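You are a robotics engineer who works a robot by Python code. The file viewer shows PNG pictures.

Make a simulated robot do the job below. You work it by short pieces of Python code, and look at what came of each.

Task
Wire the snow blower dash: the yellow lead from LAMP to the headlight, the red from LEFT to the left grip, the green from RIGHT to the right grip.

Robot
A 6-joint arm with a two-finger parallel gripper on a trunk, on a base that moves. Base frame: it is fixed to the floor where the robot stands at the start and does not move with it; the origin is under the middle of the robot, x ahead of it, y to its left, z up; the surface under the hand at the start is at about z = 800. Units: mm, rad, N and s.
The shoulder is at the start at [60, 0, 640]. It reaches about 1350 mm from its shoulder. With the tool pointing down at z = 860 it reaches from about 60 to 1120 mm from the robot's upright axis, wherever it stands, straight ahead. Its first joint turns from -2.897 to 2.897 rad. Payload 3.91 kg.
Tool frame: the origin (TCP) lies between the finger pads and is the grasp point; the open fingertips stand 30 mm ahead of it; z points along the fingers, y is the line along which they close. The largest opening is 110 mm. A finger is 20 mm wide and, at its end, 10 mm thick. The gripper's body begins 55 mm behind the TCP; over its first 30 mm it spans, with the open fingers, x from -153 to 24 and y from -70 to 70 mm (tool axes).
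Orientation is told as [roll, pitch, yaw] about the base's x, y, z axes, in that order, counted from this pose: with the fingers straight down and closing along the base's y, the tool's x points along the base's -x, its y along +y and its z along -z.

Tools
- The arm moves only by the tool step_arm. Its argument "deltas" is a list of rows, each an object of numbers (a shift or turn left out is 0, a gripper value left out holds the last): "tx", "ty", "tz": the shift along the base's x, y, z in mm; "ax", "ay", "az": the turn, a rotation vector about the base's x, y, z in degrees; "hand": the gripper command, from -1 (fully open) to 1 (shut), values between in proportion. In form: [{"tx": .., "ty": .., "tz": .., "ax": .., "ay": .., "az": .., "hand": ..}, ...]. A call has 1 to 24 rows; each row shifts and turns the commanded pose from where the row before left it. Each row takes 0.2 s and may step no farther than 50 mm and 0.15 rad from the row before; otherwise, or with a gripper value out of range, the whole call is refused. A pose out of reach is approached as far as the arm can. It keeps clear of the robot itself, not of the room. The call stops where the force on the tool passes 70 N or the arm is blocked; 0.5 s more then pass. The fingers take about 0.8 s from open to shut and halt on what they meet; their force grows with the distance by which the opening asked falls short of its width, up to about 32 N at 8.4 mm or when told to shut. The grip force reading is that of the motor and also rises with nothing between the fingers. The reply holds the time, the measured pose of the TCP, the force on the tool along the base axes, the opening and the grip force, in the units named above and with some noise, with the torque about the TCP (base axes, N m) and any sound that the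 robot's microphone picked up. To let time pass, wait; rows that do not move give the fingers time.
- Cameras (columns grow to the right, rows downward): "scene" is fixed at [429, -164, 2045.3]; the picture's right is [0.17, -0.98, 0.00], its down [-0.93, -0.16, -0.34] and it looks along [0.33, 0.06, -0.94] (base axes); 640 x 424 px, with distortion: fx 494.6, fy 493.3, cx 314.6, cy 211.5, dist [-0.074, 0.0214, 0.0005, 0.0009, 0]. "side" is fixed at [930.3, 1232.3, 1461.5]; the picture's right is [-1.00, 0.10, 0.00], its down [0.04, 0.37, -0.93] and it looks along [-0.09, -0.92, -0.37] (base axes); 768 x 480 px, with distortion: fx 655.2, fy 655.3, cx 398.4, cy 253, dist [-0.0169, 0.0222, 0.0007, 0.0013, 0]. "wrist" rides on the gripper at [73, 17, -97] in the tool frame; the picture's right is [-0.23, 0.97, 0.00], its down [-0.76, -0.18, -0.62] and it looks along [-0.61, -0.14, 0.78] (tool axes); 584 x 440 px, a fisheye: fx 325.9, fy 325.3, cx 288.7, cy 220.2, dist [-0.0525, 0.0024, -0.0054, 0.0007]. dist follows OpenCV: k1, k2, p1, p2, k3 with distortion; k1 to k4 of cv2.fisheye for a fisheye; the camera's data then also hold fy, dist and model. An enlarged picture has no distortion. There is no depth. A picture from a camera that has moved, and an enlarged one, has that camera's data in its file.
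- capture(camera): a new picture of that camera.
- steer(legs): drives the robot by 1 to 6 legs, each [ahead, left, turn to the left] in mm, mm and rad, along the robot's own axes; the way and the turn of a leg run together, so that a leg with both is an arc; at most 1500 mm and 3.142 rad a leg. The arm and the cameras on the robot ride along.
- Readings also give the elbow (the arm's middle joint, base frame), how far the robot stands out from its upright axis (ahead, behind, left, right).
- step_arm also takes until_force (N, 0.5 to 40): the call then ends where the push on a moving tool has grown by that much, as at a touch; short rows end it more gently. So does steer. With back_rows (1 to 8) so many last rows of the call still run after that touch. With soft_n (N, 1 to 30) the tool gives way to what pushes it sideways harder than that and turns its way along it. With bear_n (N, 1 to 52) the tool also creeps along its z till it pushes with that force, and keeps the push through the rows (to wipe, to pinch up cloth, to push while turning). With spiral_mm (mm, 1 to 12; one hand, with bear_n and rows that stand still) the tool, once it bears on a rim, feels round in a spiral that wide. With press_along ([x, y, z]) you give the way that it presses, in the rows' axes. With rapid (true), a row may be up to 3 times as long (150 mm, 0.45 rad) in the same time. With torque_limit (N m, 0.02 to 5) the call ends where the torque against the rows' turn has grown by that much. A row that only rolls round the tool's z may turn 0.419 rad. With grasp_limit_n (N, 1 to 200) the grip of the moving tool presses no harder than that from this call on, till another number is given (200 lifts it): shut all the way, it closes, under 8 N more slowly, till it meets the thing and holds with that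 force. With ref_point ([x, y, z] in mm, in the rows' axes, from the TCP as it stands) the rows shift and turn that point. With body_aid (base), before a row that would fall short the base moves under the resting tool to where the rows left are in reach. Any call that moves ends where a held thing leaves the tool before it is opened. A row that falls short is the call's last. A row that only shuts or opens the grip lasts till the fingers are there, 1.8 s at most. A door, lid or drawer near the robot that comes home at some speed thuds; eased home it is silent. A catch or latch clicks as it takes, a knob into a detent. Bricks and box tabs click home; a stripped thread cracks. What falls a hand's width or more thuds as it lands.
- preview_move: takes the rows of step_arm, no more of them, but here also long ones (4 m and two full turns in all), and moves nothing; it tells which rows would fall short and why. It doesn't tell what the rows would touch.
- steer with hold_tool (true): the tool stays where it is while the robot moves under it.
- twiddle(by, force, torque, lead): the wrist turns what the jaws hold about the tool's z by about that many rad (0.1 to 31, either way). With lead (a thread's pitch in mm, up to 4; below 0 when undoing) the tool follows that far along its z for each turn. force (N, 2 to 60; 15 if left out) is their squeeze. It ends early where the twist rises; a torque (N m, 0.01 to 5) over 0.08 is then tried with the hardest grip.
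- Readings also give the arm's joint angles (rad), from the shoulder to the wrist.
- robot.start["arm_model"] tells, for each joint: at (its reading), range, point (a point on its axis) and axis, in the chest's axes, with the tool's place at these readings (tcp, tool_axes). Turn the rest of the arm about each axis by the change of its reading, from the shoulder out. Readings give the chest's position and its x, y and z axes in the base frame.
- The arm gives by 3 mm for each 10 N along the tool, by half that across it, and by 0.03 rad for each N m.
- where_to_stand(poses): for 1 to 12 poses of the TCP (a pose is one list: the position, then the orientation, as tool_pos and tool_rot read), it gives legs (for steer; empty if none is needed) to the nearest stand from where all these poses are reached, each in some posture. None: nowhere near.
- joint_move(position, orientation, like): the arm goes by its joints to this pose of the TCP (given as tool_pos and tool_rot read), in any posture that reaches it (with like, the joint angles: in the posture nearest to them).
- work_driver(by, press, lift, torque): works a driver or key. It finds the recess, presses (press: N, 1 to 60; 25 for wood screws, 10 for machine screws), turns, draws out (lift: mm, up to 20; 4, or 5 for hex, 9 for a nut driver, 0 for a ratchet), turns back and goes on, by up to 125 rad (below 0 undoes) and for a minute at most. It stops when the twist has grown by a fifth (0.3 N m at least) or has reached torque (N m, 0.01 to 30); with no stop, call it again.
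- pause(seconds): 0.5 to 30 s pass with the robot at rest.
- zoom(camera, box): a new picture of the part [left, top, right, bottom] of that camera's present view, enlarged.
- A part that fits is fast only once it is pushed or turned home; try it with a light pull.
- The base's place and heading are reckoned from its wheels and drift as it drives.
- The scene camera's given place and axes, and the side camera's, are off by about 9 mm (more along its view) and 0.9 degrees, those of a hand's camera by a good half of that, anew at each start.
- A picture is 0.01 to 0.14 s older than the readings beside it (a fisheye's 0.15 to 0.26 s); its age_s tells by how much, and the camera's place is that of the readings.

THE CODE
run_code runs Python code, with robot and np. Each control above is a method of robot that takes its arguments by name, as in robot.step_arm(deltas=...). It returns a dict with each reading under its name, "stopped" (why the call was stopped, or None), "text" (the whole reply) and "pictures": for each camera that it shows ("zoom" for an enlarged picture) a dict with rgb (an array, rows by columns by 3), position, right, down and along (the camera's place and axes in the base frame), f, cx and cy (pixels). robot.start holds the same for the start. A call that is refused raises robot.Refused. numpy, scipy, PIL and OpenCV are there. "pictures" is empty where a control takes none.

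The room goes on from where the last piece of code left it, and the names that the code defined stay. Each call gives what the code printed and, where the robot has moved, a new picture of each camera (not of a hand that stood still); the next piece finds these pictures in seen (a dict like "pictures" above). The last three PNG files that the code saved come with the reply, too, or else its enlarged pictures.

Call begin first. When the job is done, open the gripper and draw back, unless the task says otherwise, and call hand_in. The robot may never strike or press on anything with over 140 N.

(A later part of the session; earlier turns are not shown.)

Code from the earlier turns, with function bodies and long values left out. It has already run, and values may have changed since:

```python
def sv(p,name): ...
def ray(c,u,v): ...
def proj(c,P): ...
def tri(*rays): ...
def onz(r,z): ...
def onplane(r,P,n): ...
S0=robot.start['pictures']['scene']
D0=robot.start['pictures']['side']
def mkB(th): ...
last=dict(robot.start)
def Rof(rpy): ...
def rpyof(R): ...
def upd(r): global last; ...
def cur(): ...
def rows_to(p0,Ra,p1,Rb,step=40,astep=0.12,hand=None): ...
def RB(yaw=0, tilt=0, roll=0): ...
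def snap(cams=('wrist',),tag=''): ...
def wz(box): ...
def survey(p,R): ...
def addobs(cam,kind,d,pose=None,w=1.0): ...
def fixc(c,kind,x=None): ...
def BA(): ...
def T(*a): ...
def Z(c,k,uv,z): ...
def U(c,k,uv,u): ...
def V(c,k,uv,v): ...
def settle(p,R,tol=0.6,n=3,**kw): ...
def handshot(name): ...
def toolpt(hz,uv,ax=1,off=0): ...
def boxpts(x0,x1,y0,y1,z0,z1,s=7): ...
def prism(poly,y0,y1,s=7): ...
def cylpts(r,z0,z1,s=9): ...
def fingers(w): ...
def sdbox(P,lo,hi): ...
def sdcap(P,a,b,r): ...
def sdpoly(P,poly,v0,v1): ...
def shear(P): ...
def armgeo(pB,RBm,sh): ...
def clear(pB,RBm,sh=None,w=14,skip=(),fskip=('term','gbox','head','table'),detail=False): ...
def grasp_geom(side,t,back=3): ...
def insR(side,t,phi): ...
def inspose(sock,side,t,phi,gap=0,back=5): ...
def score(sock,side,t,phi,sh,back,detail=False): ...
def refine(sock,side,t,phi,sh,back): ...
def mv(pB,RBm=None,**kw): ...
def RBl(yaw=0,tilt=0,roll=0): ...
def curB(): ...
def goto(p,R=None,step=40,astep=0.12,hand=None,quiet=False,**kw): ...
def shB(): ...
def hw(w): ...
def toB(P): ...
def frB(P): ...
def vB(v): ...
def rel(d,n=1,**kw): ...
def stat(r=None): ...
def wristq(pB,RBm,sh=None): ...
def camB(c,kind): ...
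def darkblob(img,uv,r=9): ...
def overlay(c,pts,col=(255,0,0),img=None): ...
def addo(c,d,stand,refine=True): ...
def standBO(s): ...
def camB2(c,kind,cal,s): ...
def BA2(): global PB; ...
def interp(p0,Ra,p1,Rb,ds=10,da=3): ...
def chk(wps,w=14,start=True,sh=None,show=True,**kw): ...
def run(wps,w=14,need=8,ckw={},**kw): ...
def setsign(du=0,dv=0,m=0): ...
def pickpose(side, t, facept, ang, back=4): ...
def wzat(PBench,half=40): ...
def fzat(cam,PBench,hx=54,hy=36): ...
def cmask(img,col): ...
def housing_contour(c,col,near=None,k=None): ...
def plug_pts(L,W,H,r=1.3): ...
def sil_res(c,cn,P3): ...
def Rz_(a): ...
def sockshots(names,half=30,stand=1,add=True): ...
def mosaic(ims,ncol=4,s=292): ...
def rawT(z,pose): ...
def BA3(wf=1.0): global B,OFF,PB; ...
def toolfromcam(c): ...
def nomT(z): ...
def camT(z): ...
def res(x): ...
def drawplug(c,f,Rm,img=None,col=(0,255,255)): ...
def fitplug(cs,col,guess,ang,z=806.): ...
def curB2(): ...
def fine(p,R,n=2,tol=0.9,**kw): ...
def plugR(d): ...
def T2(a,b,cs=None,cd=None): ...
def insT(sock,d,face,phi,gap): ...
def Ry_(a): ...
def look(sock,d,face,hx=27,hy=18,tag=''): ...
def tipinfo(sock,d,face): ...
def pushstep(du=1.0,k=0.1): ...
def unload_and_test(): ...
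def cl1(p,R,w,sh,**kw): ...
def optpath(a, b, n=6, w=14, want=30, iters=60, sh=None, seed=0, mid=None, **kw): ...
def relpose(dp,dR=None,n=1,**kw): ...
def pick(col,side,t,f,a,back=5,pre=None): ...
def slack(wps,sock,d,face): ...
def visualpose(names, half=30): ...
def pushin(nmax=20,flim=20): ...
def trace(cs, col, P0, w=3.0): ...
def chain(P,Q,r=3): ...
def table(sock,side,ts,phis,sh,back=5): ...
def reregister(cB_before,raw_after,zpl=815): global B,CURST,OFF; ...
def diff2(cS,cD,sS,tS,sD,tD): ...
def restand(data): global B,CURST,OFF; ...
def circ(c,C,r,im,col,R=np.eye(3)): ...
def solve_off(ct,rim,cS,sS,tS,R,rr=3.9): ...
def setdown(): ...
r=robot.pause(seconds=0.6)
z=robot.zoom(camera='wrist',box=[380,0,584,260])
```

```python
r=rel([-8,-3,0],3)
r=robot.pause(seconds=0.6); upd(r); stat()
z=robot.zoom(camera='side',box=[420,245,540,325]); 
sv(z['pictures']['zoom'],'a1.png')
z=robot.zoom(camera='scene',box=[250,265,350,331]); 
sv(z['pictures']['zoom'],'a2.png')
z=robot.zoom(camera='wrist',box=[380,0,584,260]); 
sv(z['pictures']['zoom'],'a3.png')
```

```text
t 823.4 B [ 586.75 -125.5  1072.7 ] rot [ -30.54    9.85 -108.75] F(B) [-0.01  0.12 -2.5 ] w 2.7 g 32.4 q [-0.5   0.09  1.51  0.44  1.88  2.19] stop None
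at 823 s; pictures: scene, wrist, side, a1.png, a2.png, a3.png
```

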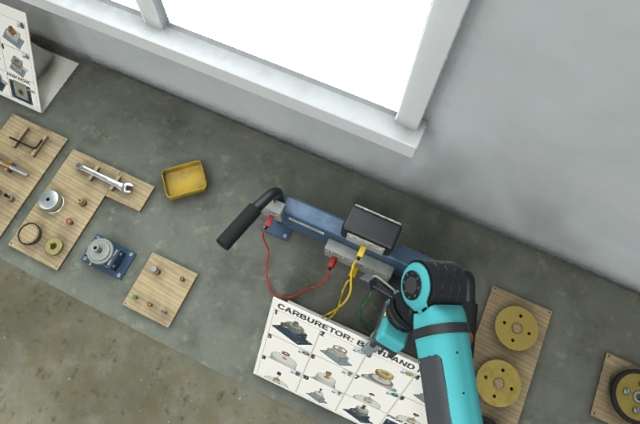

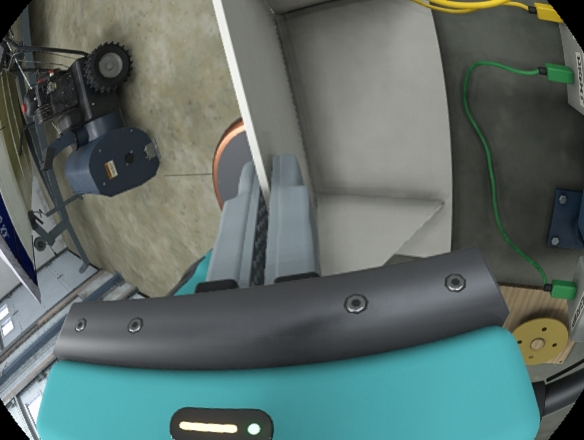

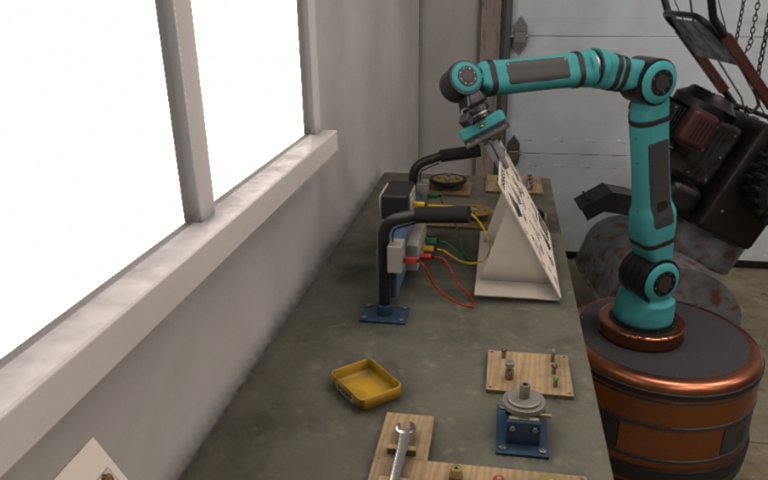

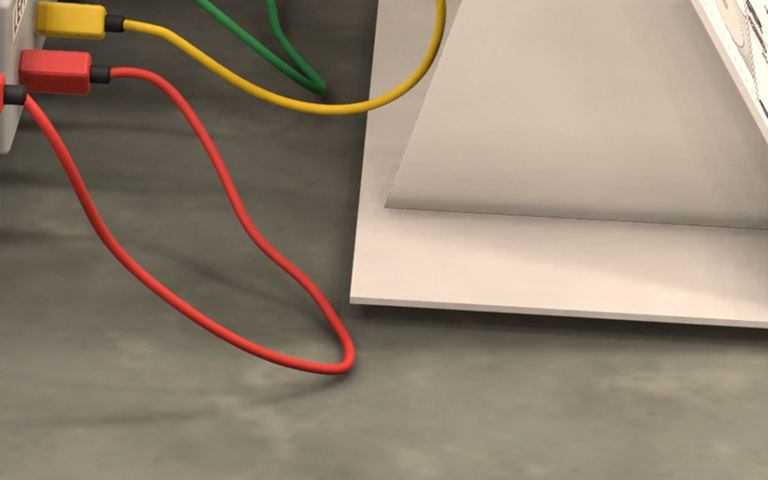

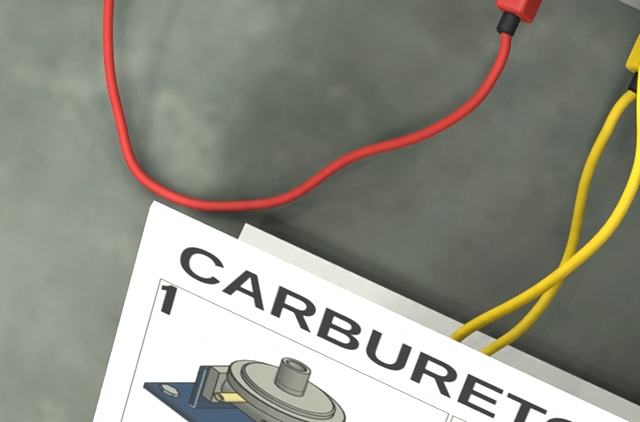

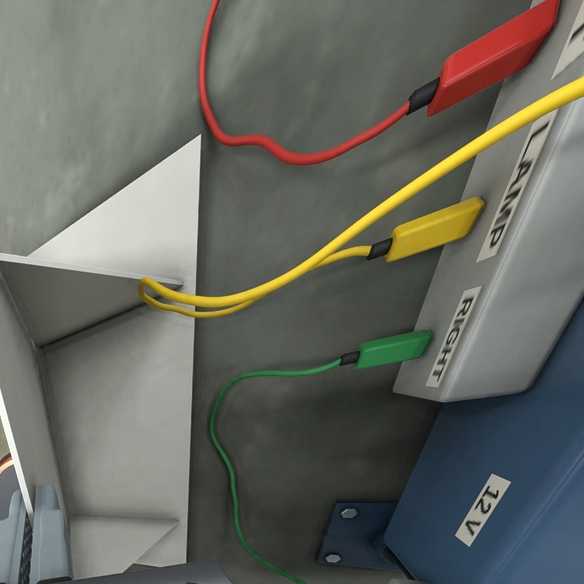

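```python
rel([0,0,-2],2)
for i in range(10):
    upd(robot.pause(seconds=0.6)); f=vB(last['mean force']); print(curB()[0],f,vB(last['wrist_torque']))
    if f[2]>-1.0: break
    rel([0,0,-1.0],1)
outp=curB()
if f[2]>-1.0:
    upd(robot.step_arm(deltas=[dict(hand=hw(8)),dict(hand=hw(14)),dict(hand=hw(22))])); upd(robot.pause(seconds=1)); stat()
wz([190,90,400,300])
```

```text
[ 586.74 -125.91 1071.4 ] [-0.03 -0.06 -2.47] [ 0.01 -0.16  0.02]
[ 588.62 -124.73 1071.1 ] [-0.28 -0.14 -2.43] [-0.02 -0.18  0.  ]
[ 587.16 -125.09 1069.8 ] [ 0.01 -0.11 -2.99] [-0.02 -0.18 -0.02]
[ 587.16 -125.09 1069.8 ] [-0.13 -0.32 -2.58] [ 0.01 -0.18  0.01]
[ 585.72 -125.95 1068.3 ] [ 0.2  -0.24 -2.22] [ 0.   -0.18 -0.02]
[ 586.12 -125.45 1068.6 ] [-0.06  0.21 -2.76] [ 0.   -0.14  0.01]
[ 587.28 -125.16 1065.6 ] [-0.15 -0.05 -1.84] [-0.21 -0.15  0.07]
[ 587.28 -125.57 1065.6 ] [0.15 0.13 0.85] [ 0.02 -0.13  0.03]
t 834.7 B [ 587.18 -125.6  1065.4 ] rot [ -30.71    9.68 -108.63] F(B) [ 0.01 -0.16  0.11] w 22.3 g 0.0 q [-0.5   0.09  1.53  0.44  1.86  2.18] stop None
at 835 s; pictures: scene, wrist, side, 1046_zoom.png
```

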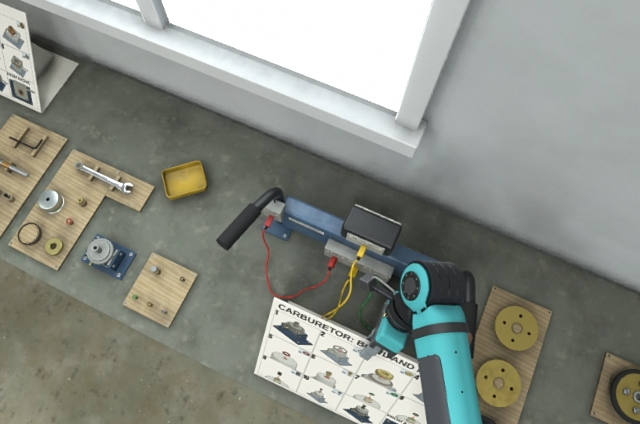

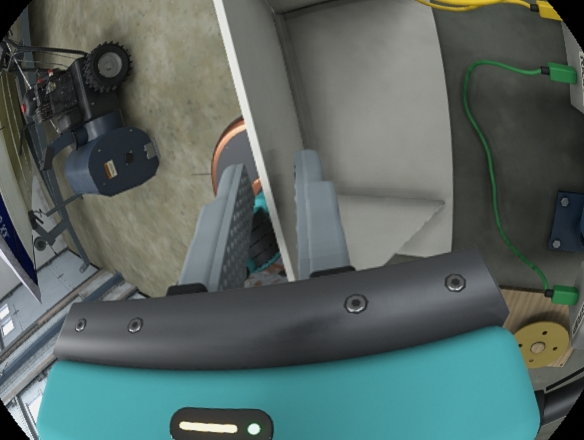

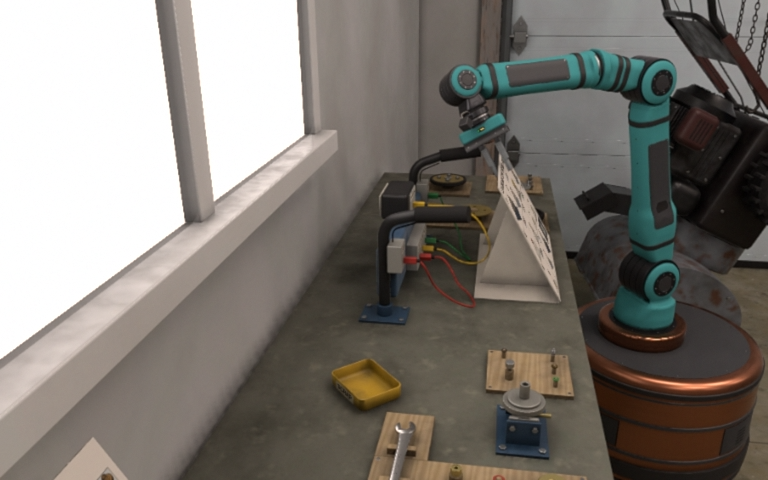

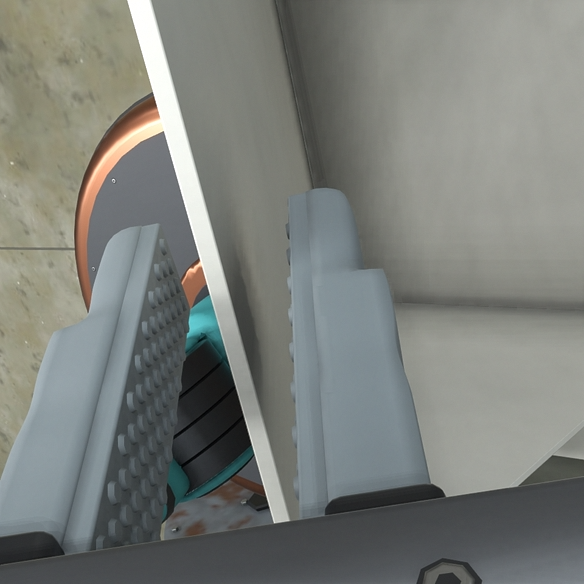

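```python
p,R=curB()
setsign(-23,-4)
p1=p-R[:,2]*45
chk([(p1,R)],w=22,skip=('sign',))
p2=p1+np.array([-5,0,40])
chk([(p1,R),(p2,RBl(-89.3,-11,-15))],w=22,skip=('sign',))
print(robot.start['arm_model'] if False else '')
```

```text
seg 0 min (14.9, 'handleR', 'copper') at 0.00 q4 [0.44 0.44] q5 1.86 1.94 q6 [2.18 2.19] 
seg 0 min (14.9, 'handleR', 'copper') at 0.00 q4 [0.44 0.44] q5 1.86 1.94 q6 [2.18 2.19] 
seg 1 min (48.1, 'handleR', 'copper') at 0.00 q4 [0.44 0.3 ] q5 1.81 1.94 q6 [2.19 2.17] 

at 835 s; pictures: none, as the robot has not moved
```

```python
r=mv(p1,R,step=12)
stat()
if r['stopped'] is None:
    r=run([(p1+np.array([0,0,12]),RBl(-89.3,-11,-24)),(p2+np.array([0,0,15]),RBl(-89.3,-11,-12))],w=22,step=15,need=8)
```

```text
t 836.0 B [ 610.56 -134.51 1102.7 ] rot [ -30.6     9.68 -108.63] F(B) [-0.22  0.05  0.5 ] w 22.3 g 0.1 q [-0.48  0.13  1.43  0.44  1.94  2.19] stop None
t 836.0 B [ 610.56 -134.51 1102.7 ] rot [ -30.6     9.68 -108.63] F(B) [-0.22  0.05  0.5 ] w 22.3 g 0.1 q [-0.48  0.13  1.43  0.44  1.94  2.19] stop None
seg 0 min (16.2, 'sign', 'fing') at 0.00 q4 [0.44 0.38] q5 1.88 1.94 q6 [2.19 2.17] 
seg 1 min (27.1, 'sign', 'fing') at 0.00 q4 [0.38 0.28] q5 1.79 1.88 q6 [2.17 2.17] 
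t 837.9 B [ 603.89 -135.42 1160.2 ] rot [ -12.26   10.6  -105.25] F(B) [ 0.29 -0.75  0.6 ] w 22.3 g 0.1 q [-0.53  0.05  1.37  0.27  1.8   2.17] stop None
at 838 s; pictures: scene, wrist, side
```

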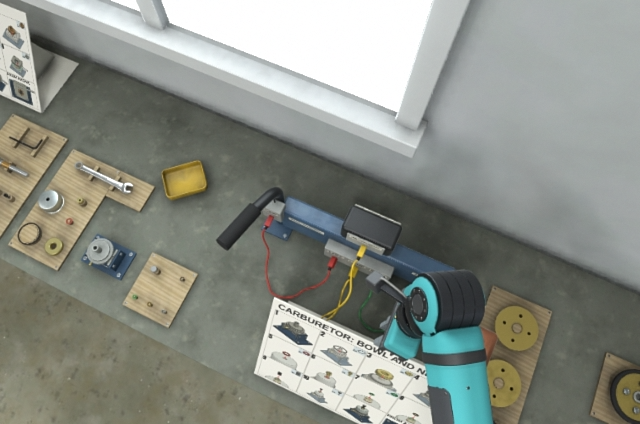

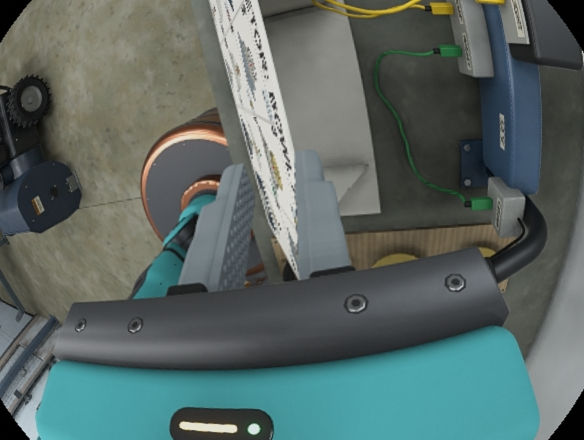

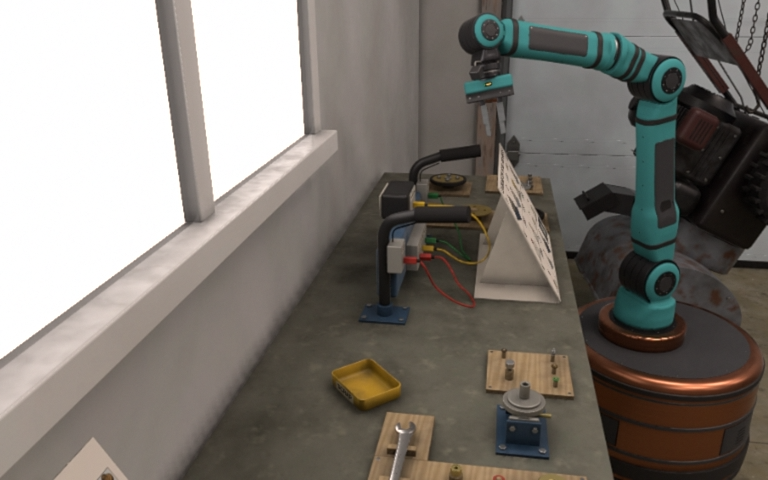

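```python
z=robot.zoom(camera='wrist',box=[400,0,584,260]); sv(z['pictures']['zoom'],'a3.png')
p,R=curB()
wps=[(np.array([590,-200,1210.]),RBl(-89.3,-5,-5)),(np.array([520,-420,1230.]),RBl(-89.3,0,0))]
chk(wps,w=110)
```

```text
seg 0 min (83.1, 'sign', 'fing') at 0.00 q4 [0.28 0.12] q5 1.8 1.85 q6 [2.17 2.1 ] 
seg 1 min (117.7, 'handleR', 'fing') at 0.29 q4 [ 0.12 -0.  ] q5 1.85 1.88 q6 [2.1  1.72]
at 838 s; pictures: a3.png
```

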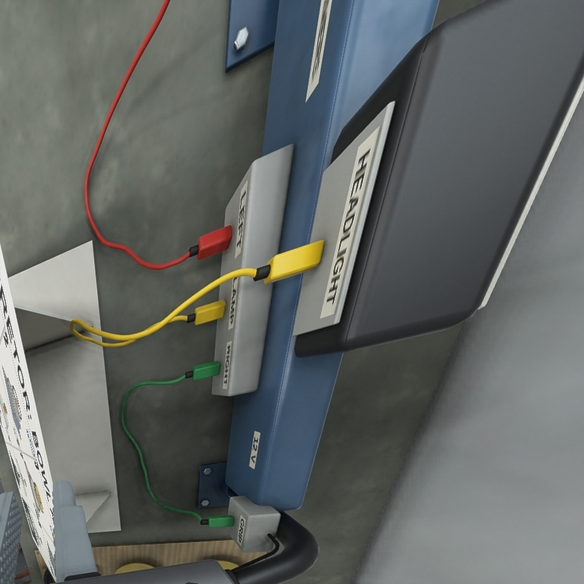

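```python
r=run(wps,w=22,step=25,need=20)
upd(robot.step_arm(deltas=[dict(hand=-1.0)])); upd(robot.pause(seconds=2)); stat()
from PIL import Image
S1=robot.capture(camera='scene')['pictures']['scene']; D1=robot.capture(camera='side')['pictures']['side']
a=np.vstack([S0['rgb'],S1['rgb']]); Image.fromarray(a.astype(np.uint8)).save('cmp_scene.png')
a=np.vstack([D0['rgb'],D1['rgb']]); Image.fromarray(a.astype(np.uint8)).save('cmp_side.png')
z=robot.zoom(camera='scene',box=[235,175,485,341]); sv(z['pictures']['zoom'],'a2.png')
```

```text
seg 0 min (67.7, 'sign', 'fing') at 0.00 q4 [0.28 0.12] q5 1.8 1.85 q6 [2.17 2.1 ] 
seg 1 min (115.9, 'sign', 'fing') at 0.00 q4 [ 0.12 -0.  ] q5 1.85 1.88 q6 [2.1  1.72] 
t 842.3 B [ 520.1  -421.66 1229.6 ] rot [  -0.23   -0.06 -102.85] F(B) [-0.32  0.03  0.7 ] w 22.3 g 0.1 q [-0.15 -0.25  1.51 -0.    1.88  1.72] stop None
t 845.2 B [ 520.78 -420.67 1230.3 ] rot [  -0.23   -0.06 -102.85] F(B) [ 0.18 -0.04 -0.03] w 109.6 g 0.1 q [-0.15 -0.25  1.51  0.    1.88  1.72] stop None
at 845 s; pictures: scene, wrist, side, cmp_scene.png, cmp_side.png, a2.png
```

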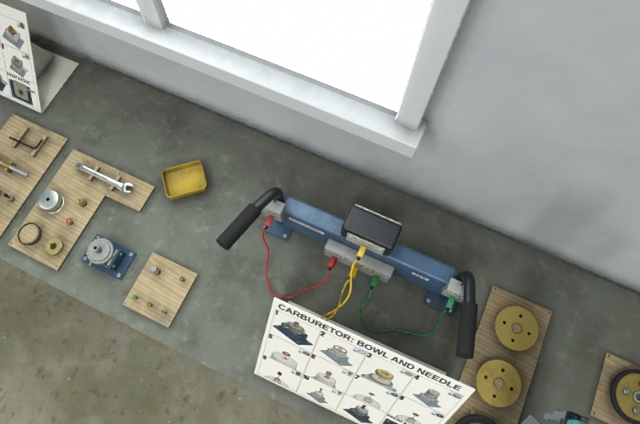

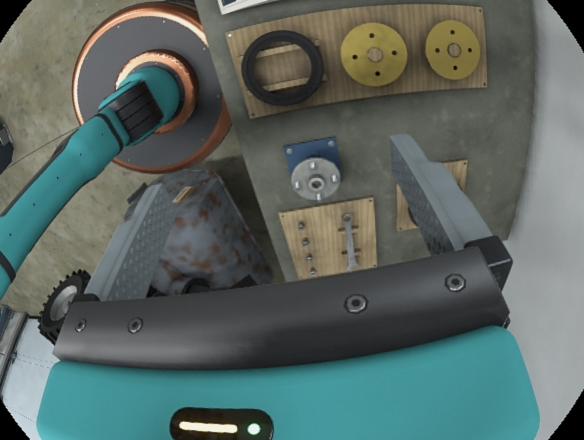

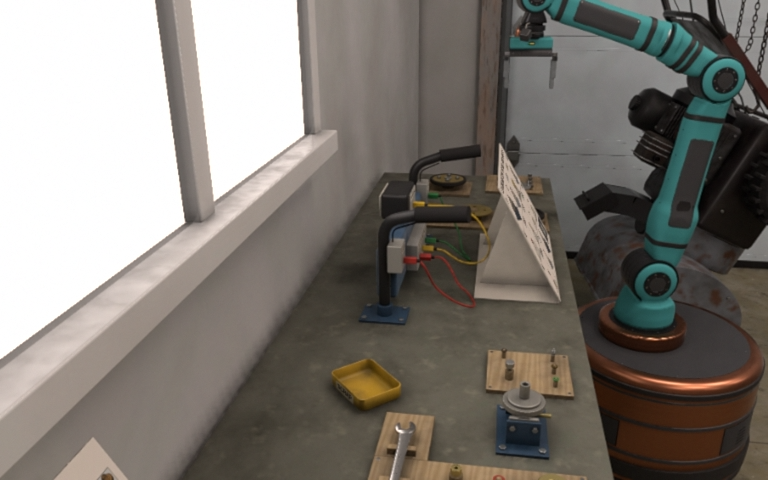

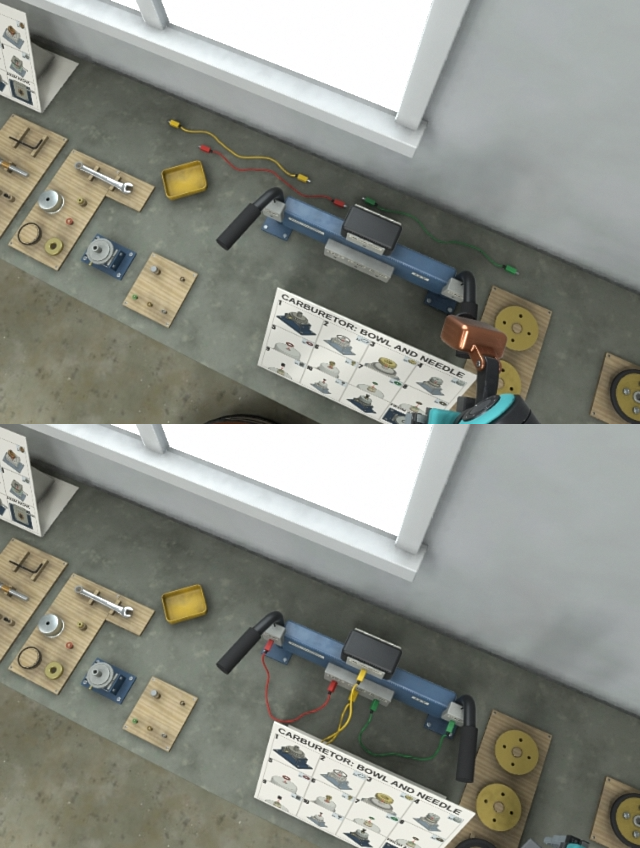

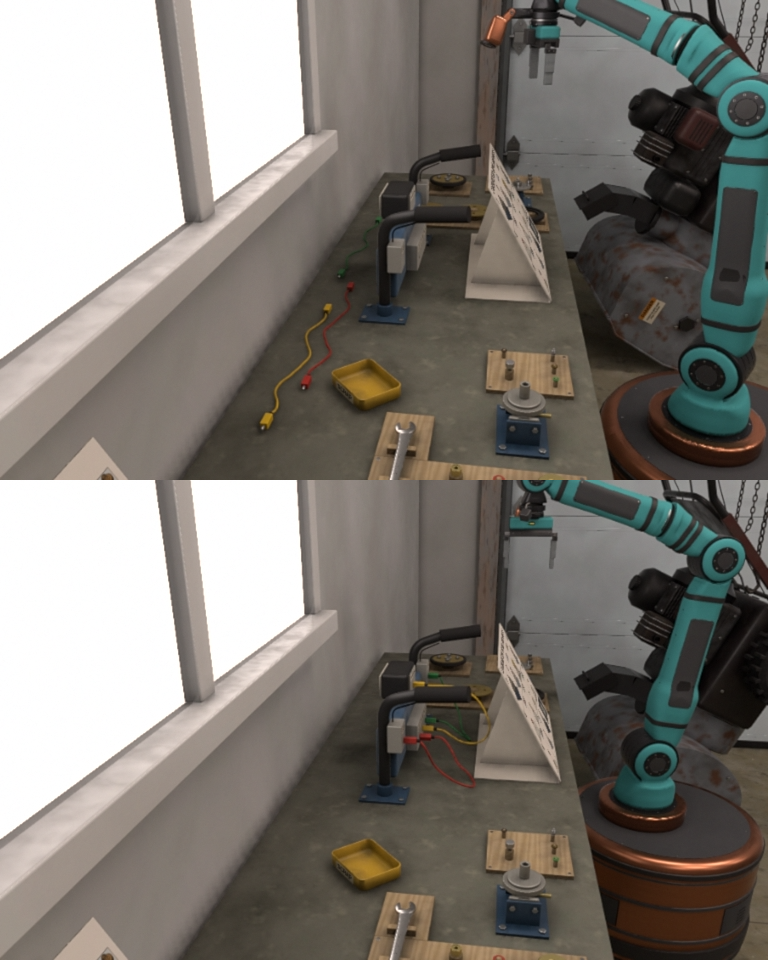

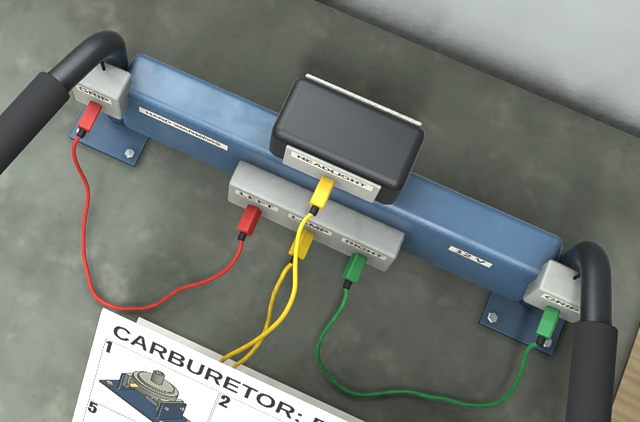

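```python
z=robot.zoom(camera='side',box=[375,180,503,290]); sv(z['pictures']['zoom'],'a1.png')
d=np.abs(S0['rgb'].astype(float)-S1['rgb'].astype(float)).max(2)
Image.fromarray(np.clip(d*3,0,255).astype(np.uint8)).save('diff.png')
```

```text
at 845 s; pictures: a1.png, diff.png
```

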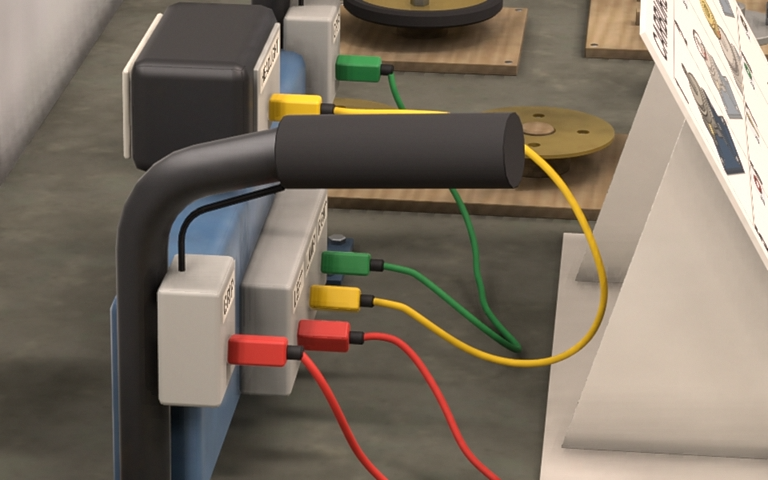

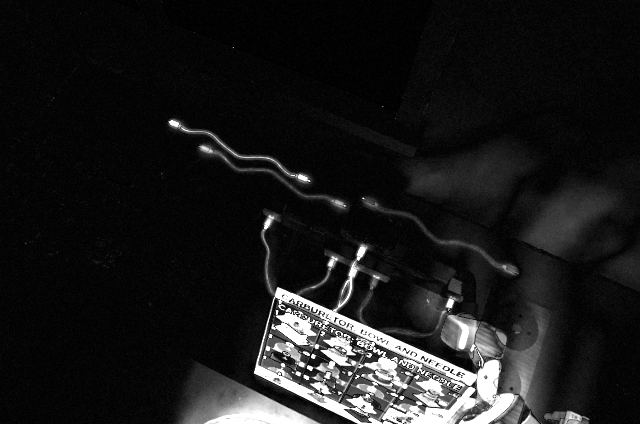

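```python
c=camB(S1,'s')
for a,b in (((277.5,287.5),(274.8,297.5)),((478,378),(475.5,389))):
    A=onz(ray(c,*a),1061);Bq=onz(ray(c,*b),1061); print(A,Bq,Bq-A,np.linalg.norm(Bq-A))
```

```text
[ 608.81   89.01 1061.  ] [ 588.61   84.95 1061.  ] [-20.2   -4.06   0.  ] 20.607074765189196
[ 612.94 -332.43 1061.  ] [ 592.05 -334.76 1061.  ] [-20.89  -2.32   0.  ] 21.018207411833718
at 845 s; pictures: none, as the robot has not moved
```

Request:
hand_in()

```text
Handed in.
```

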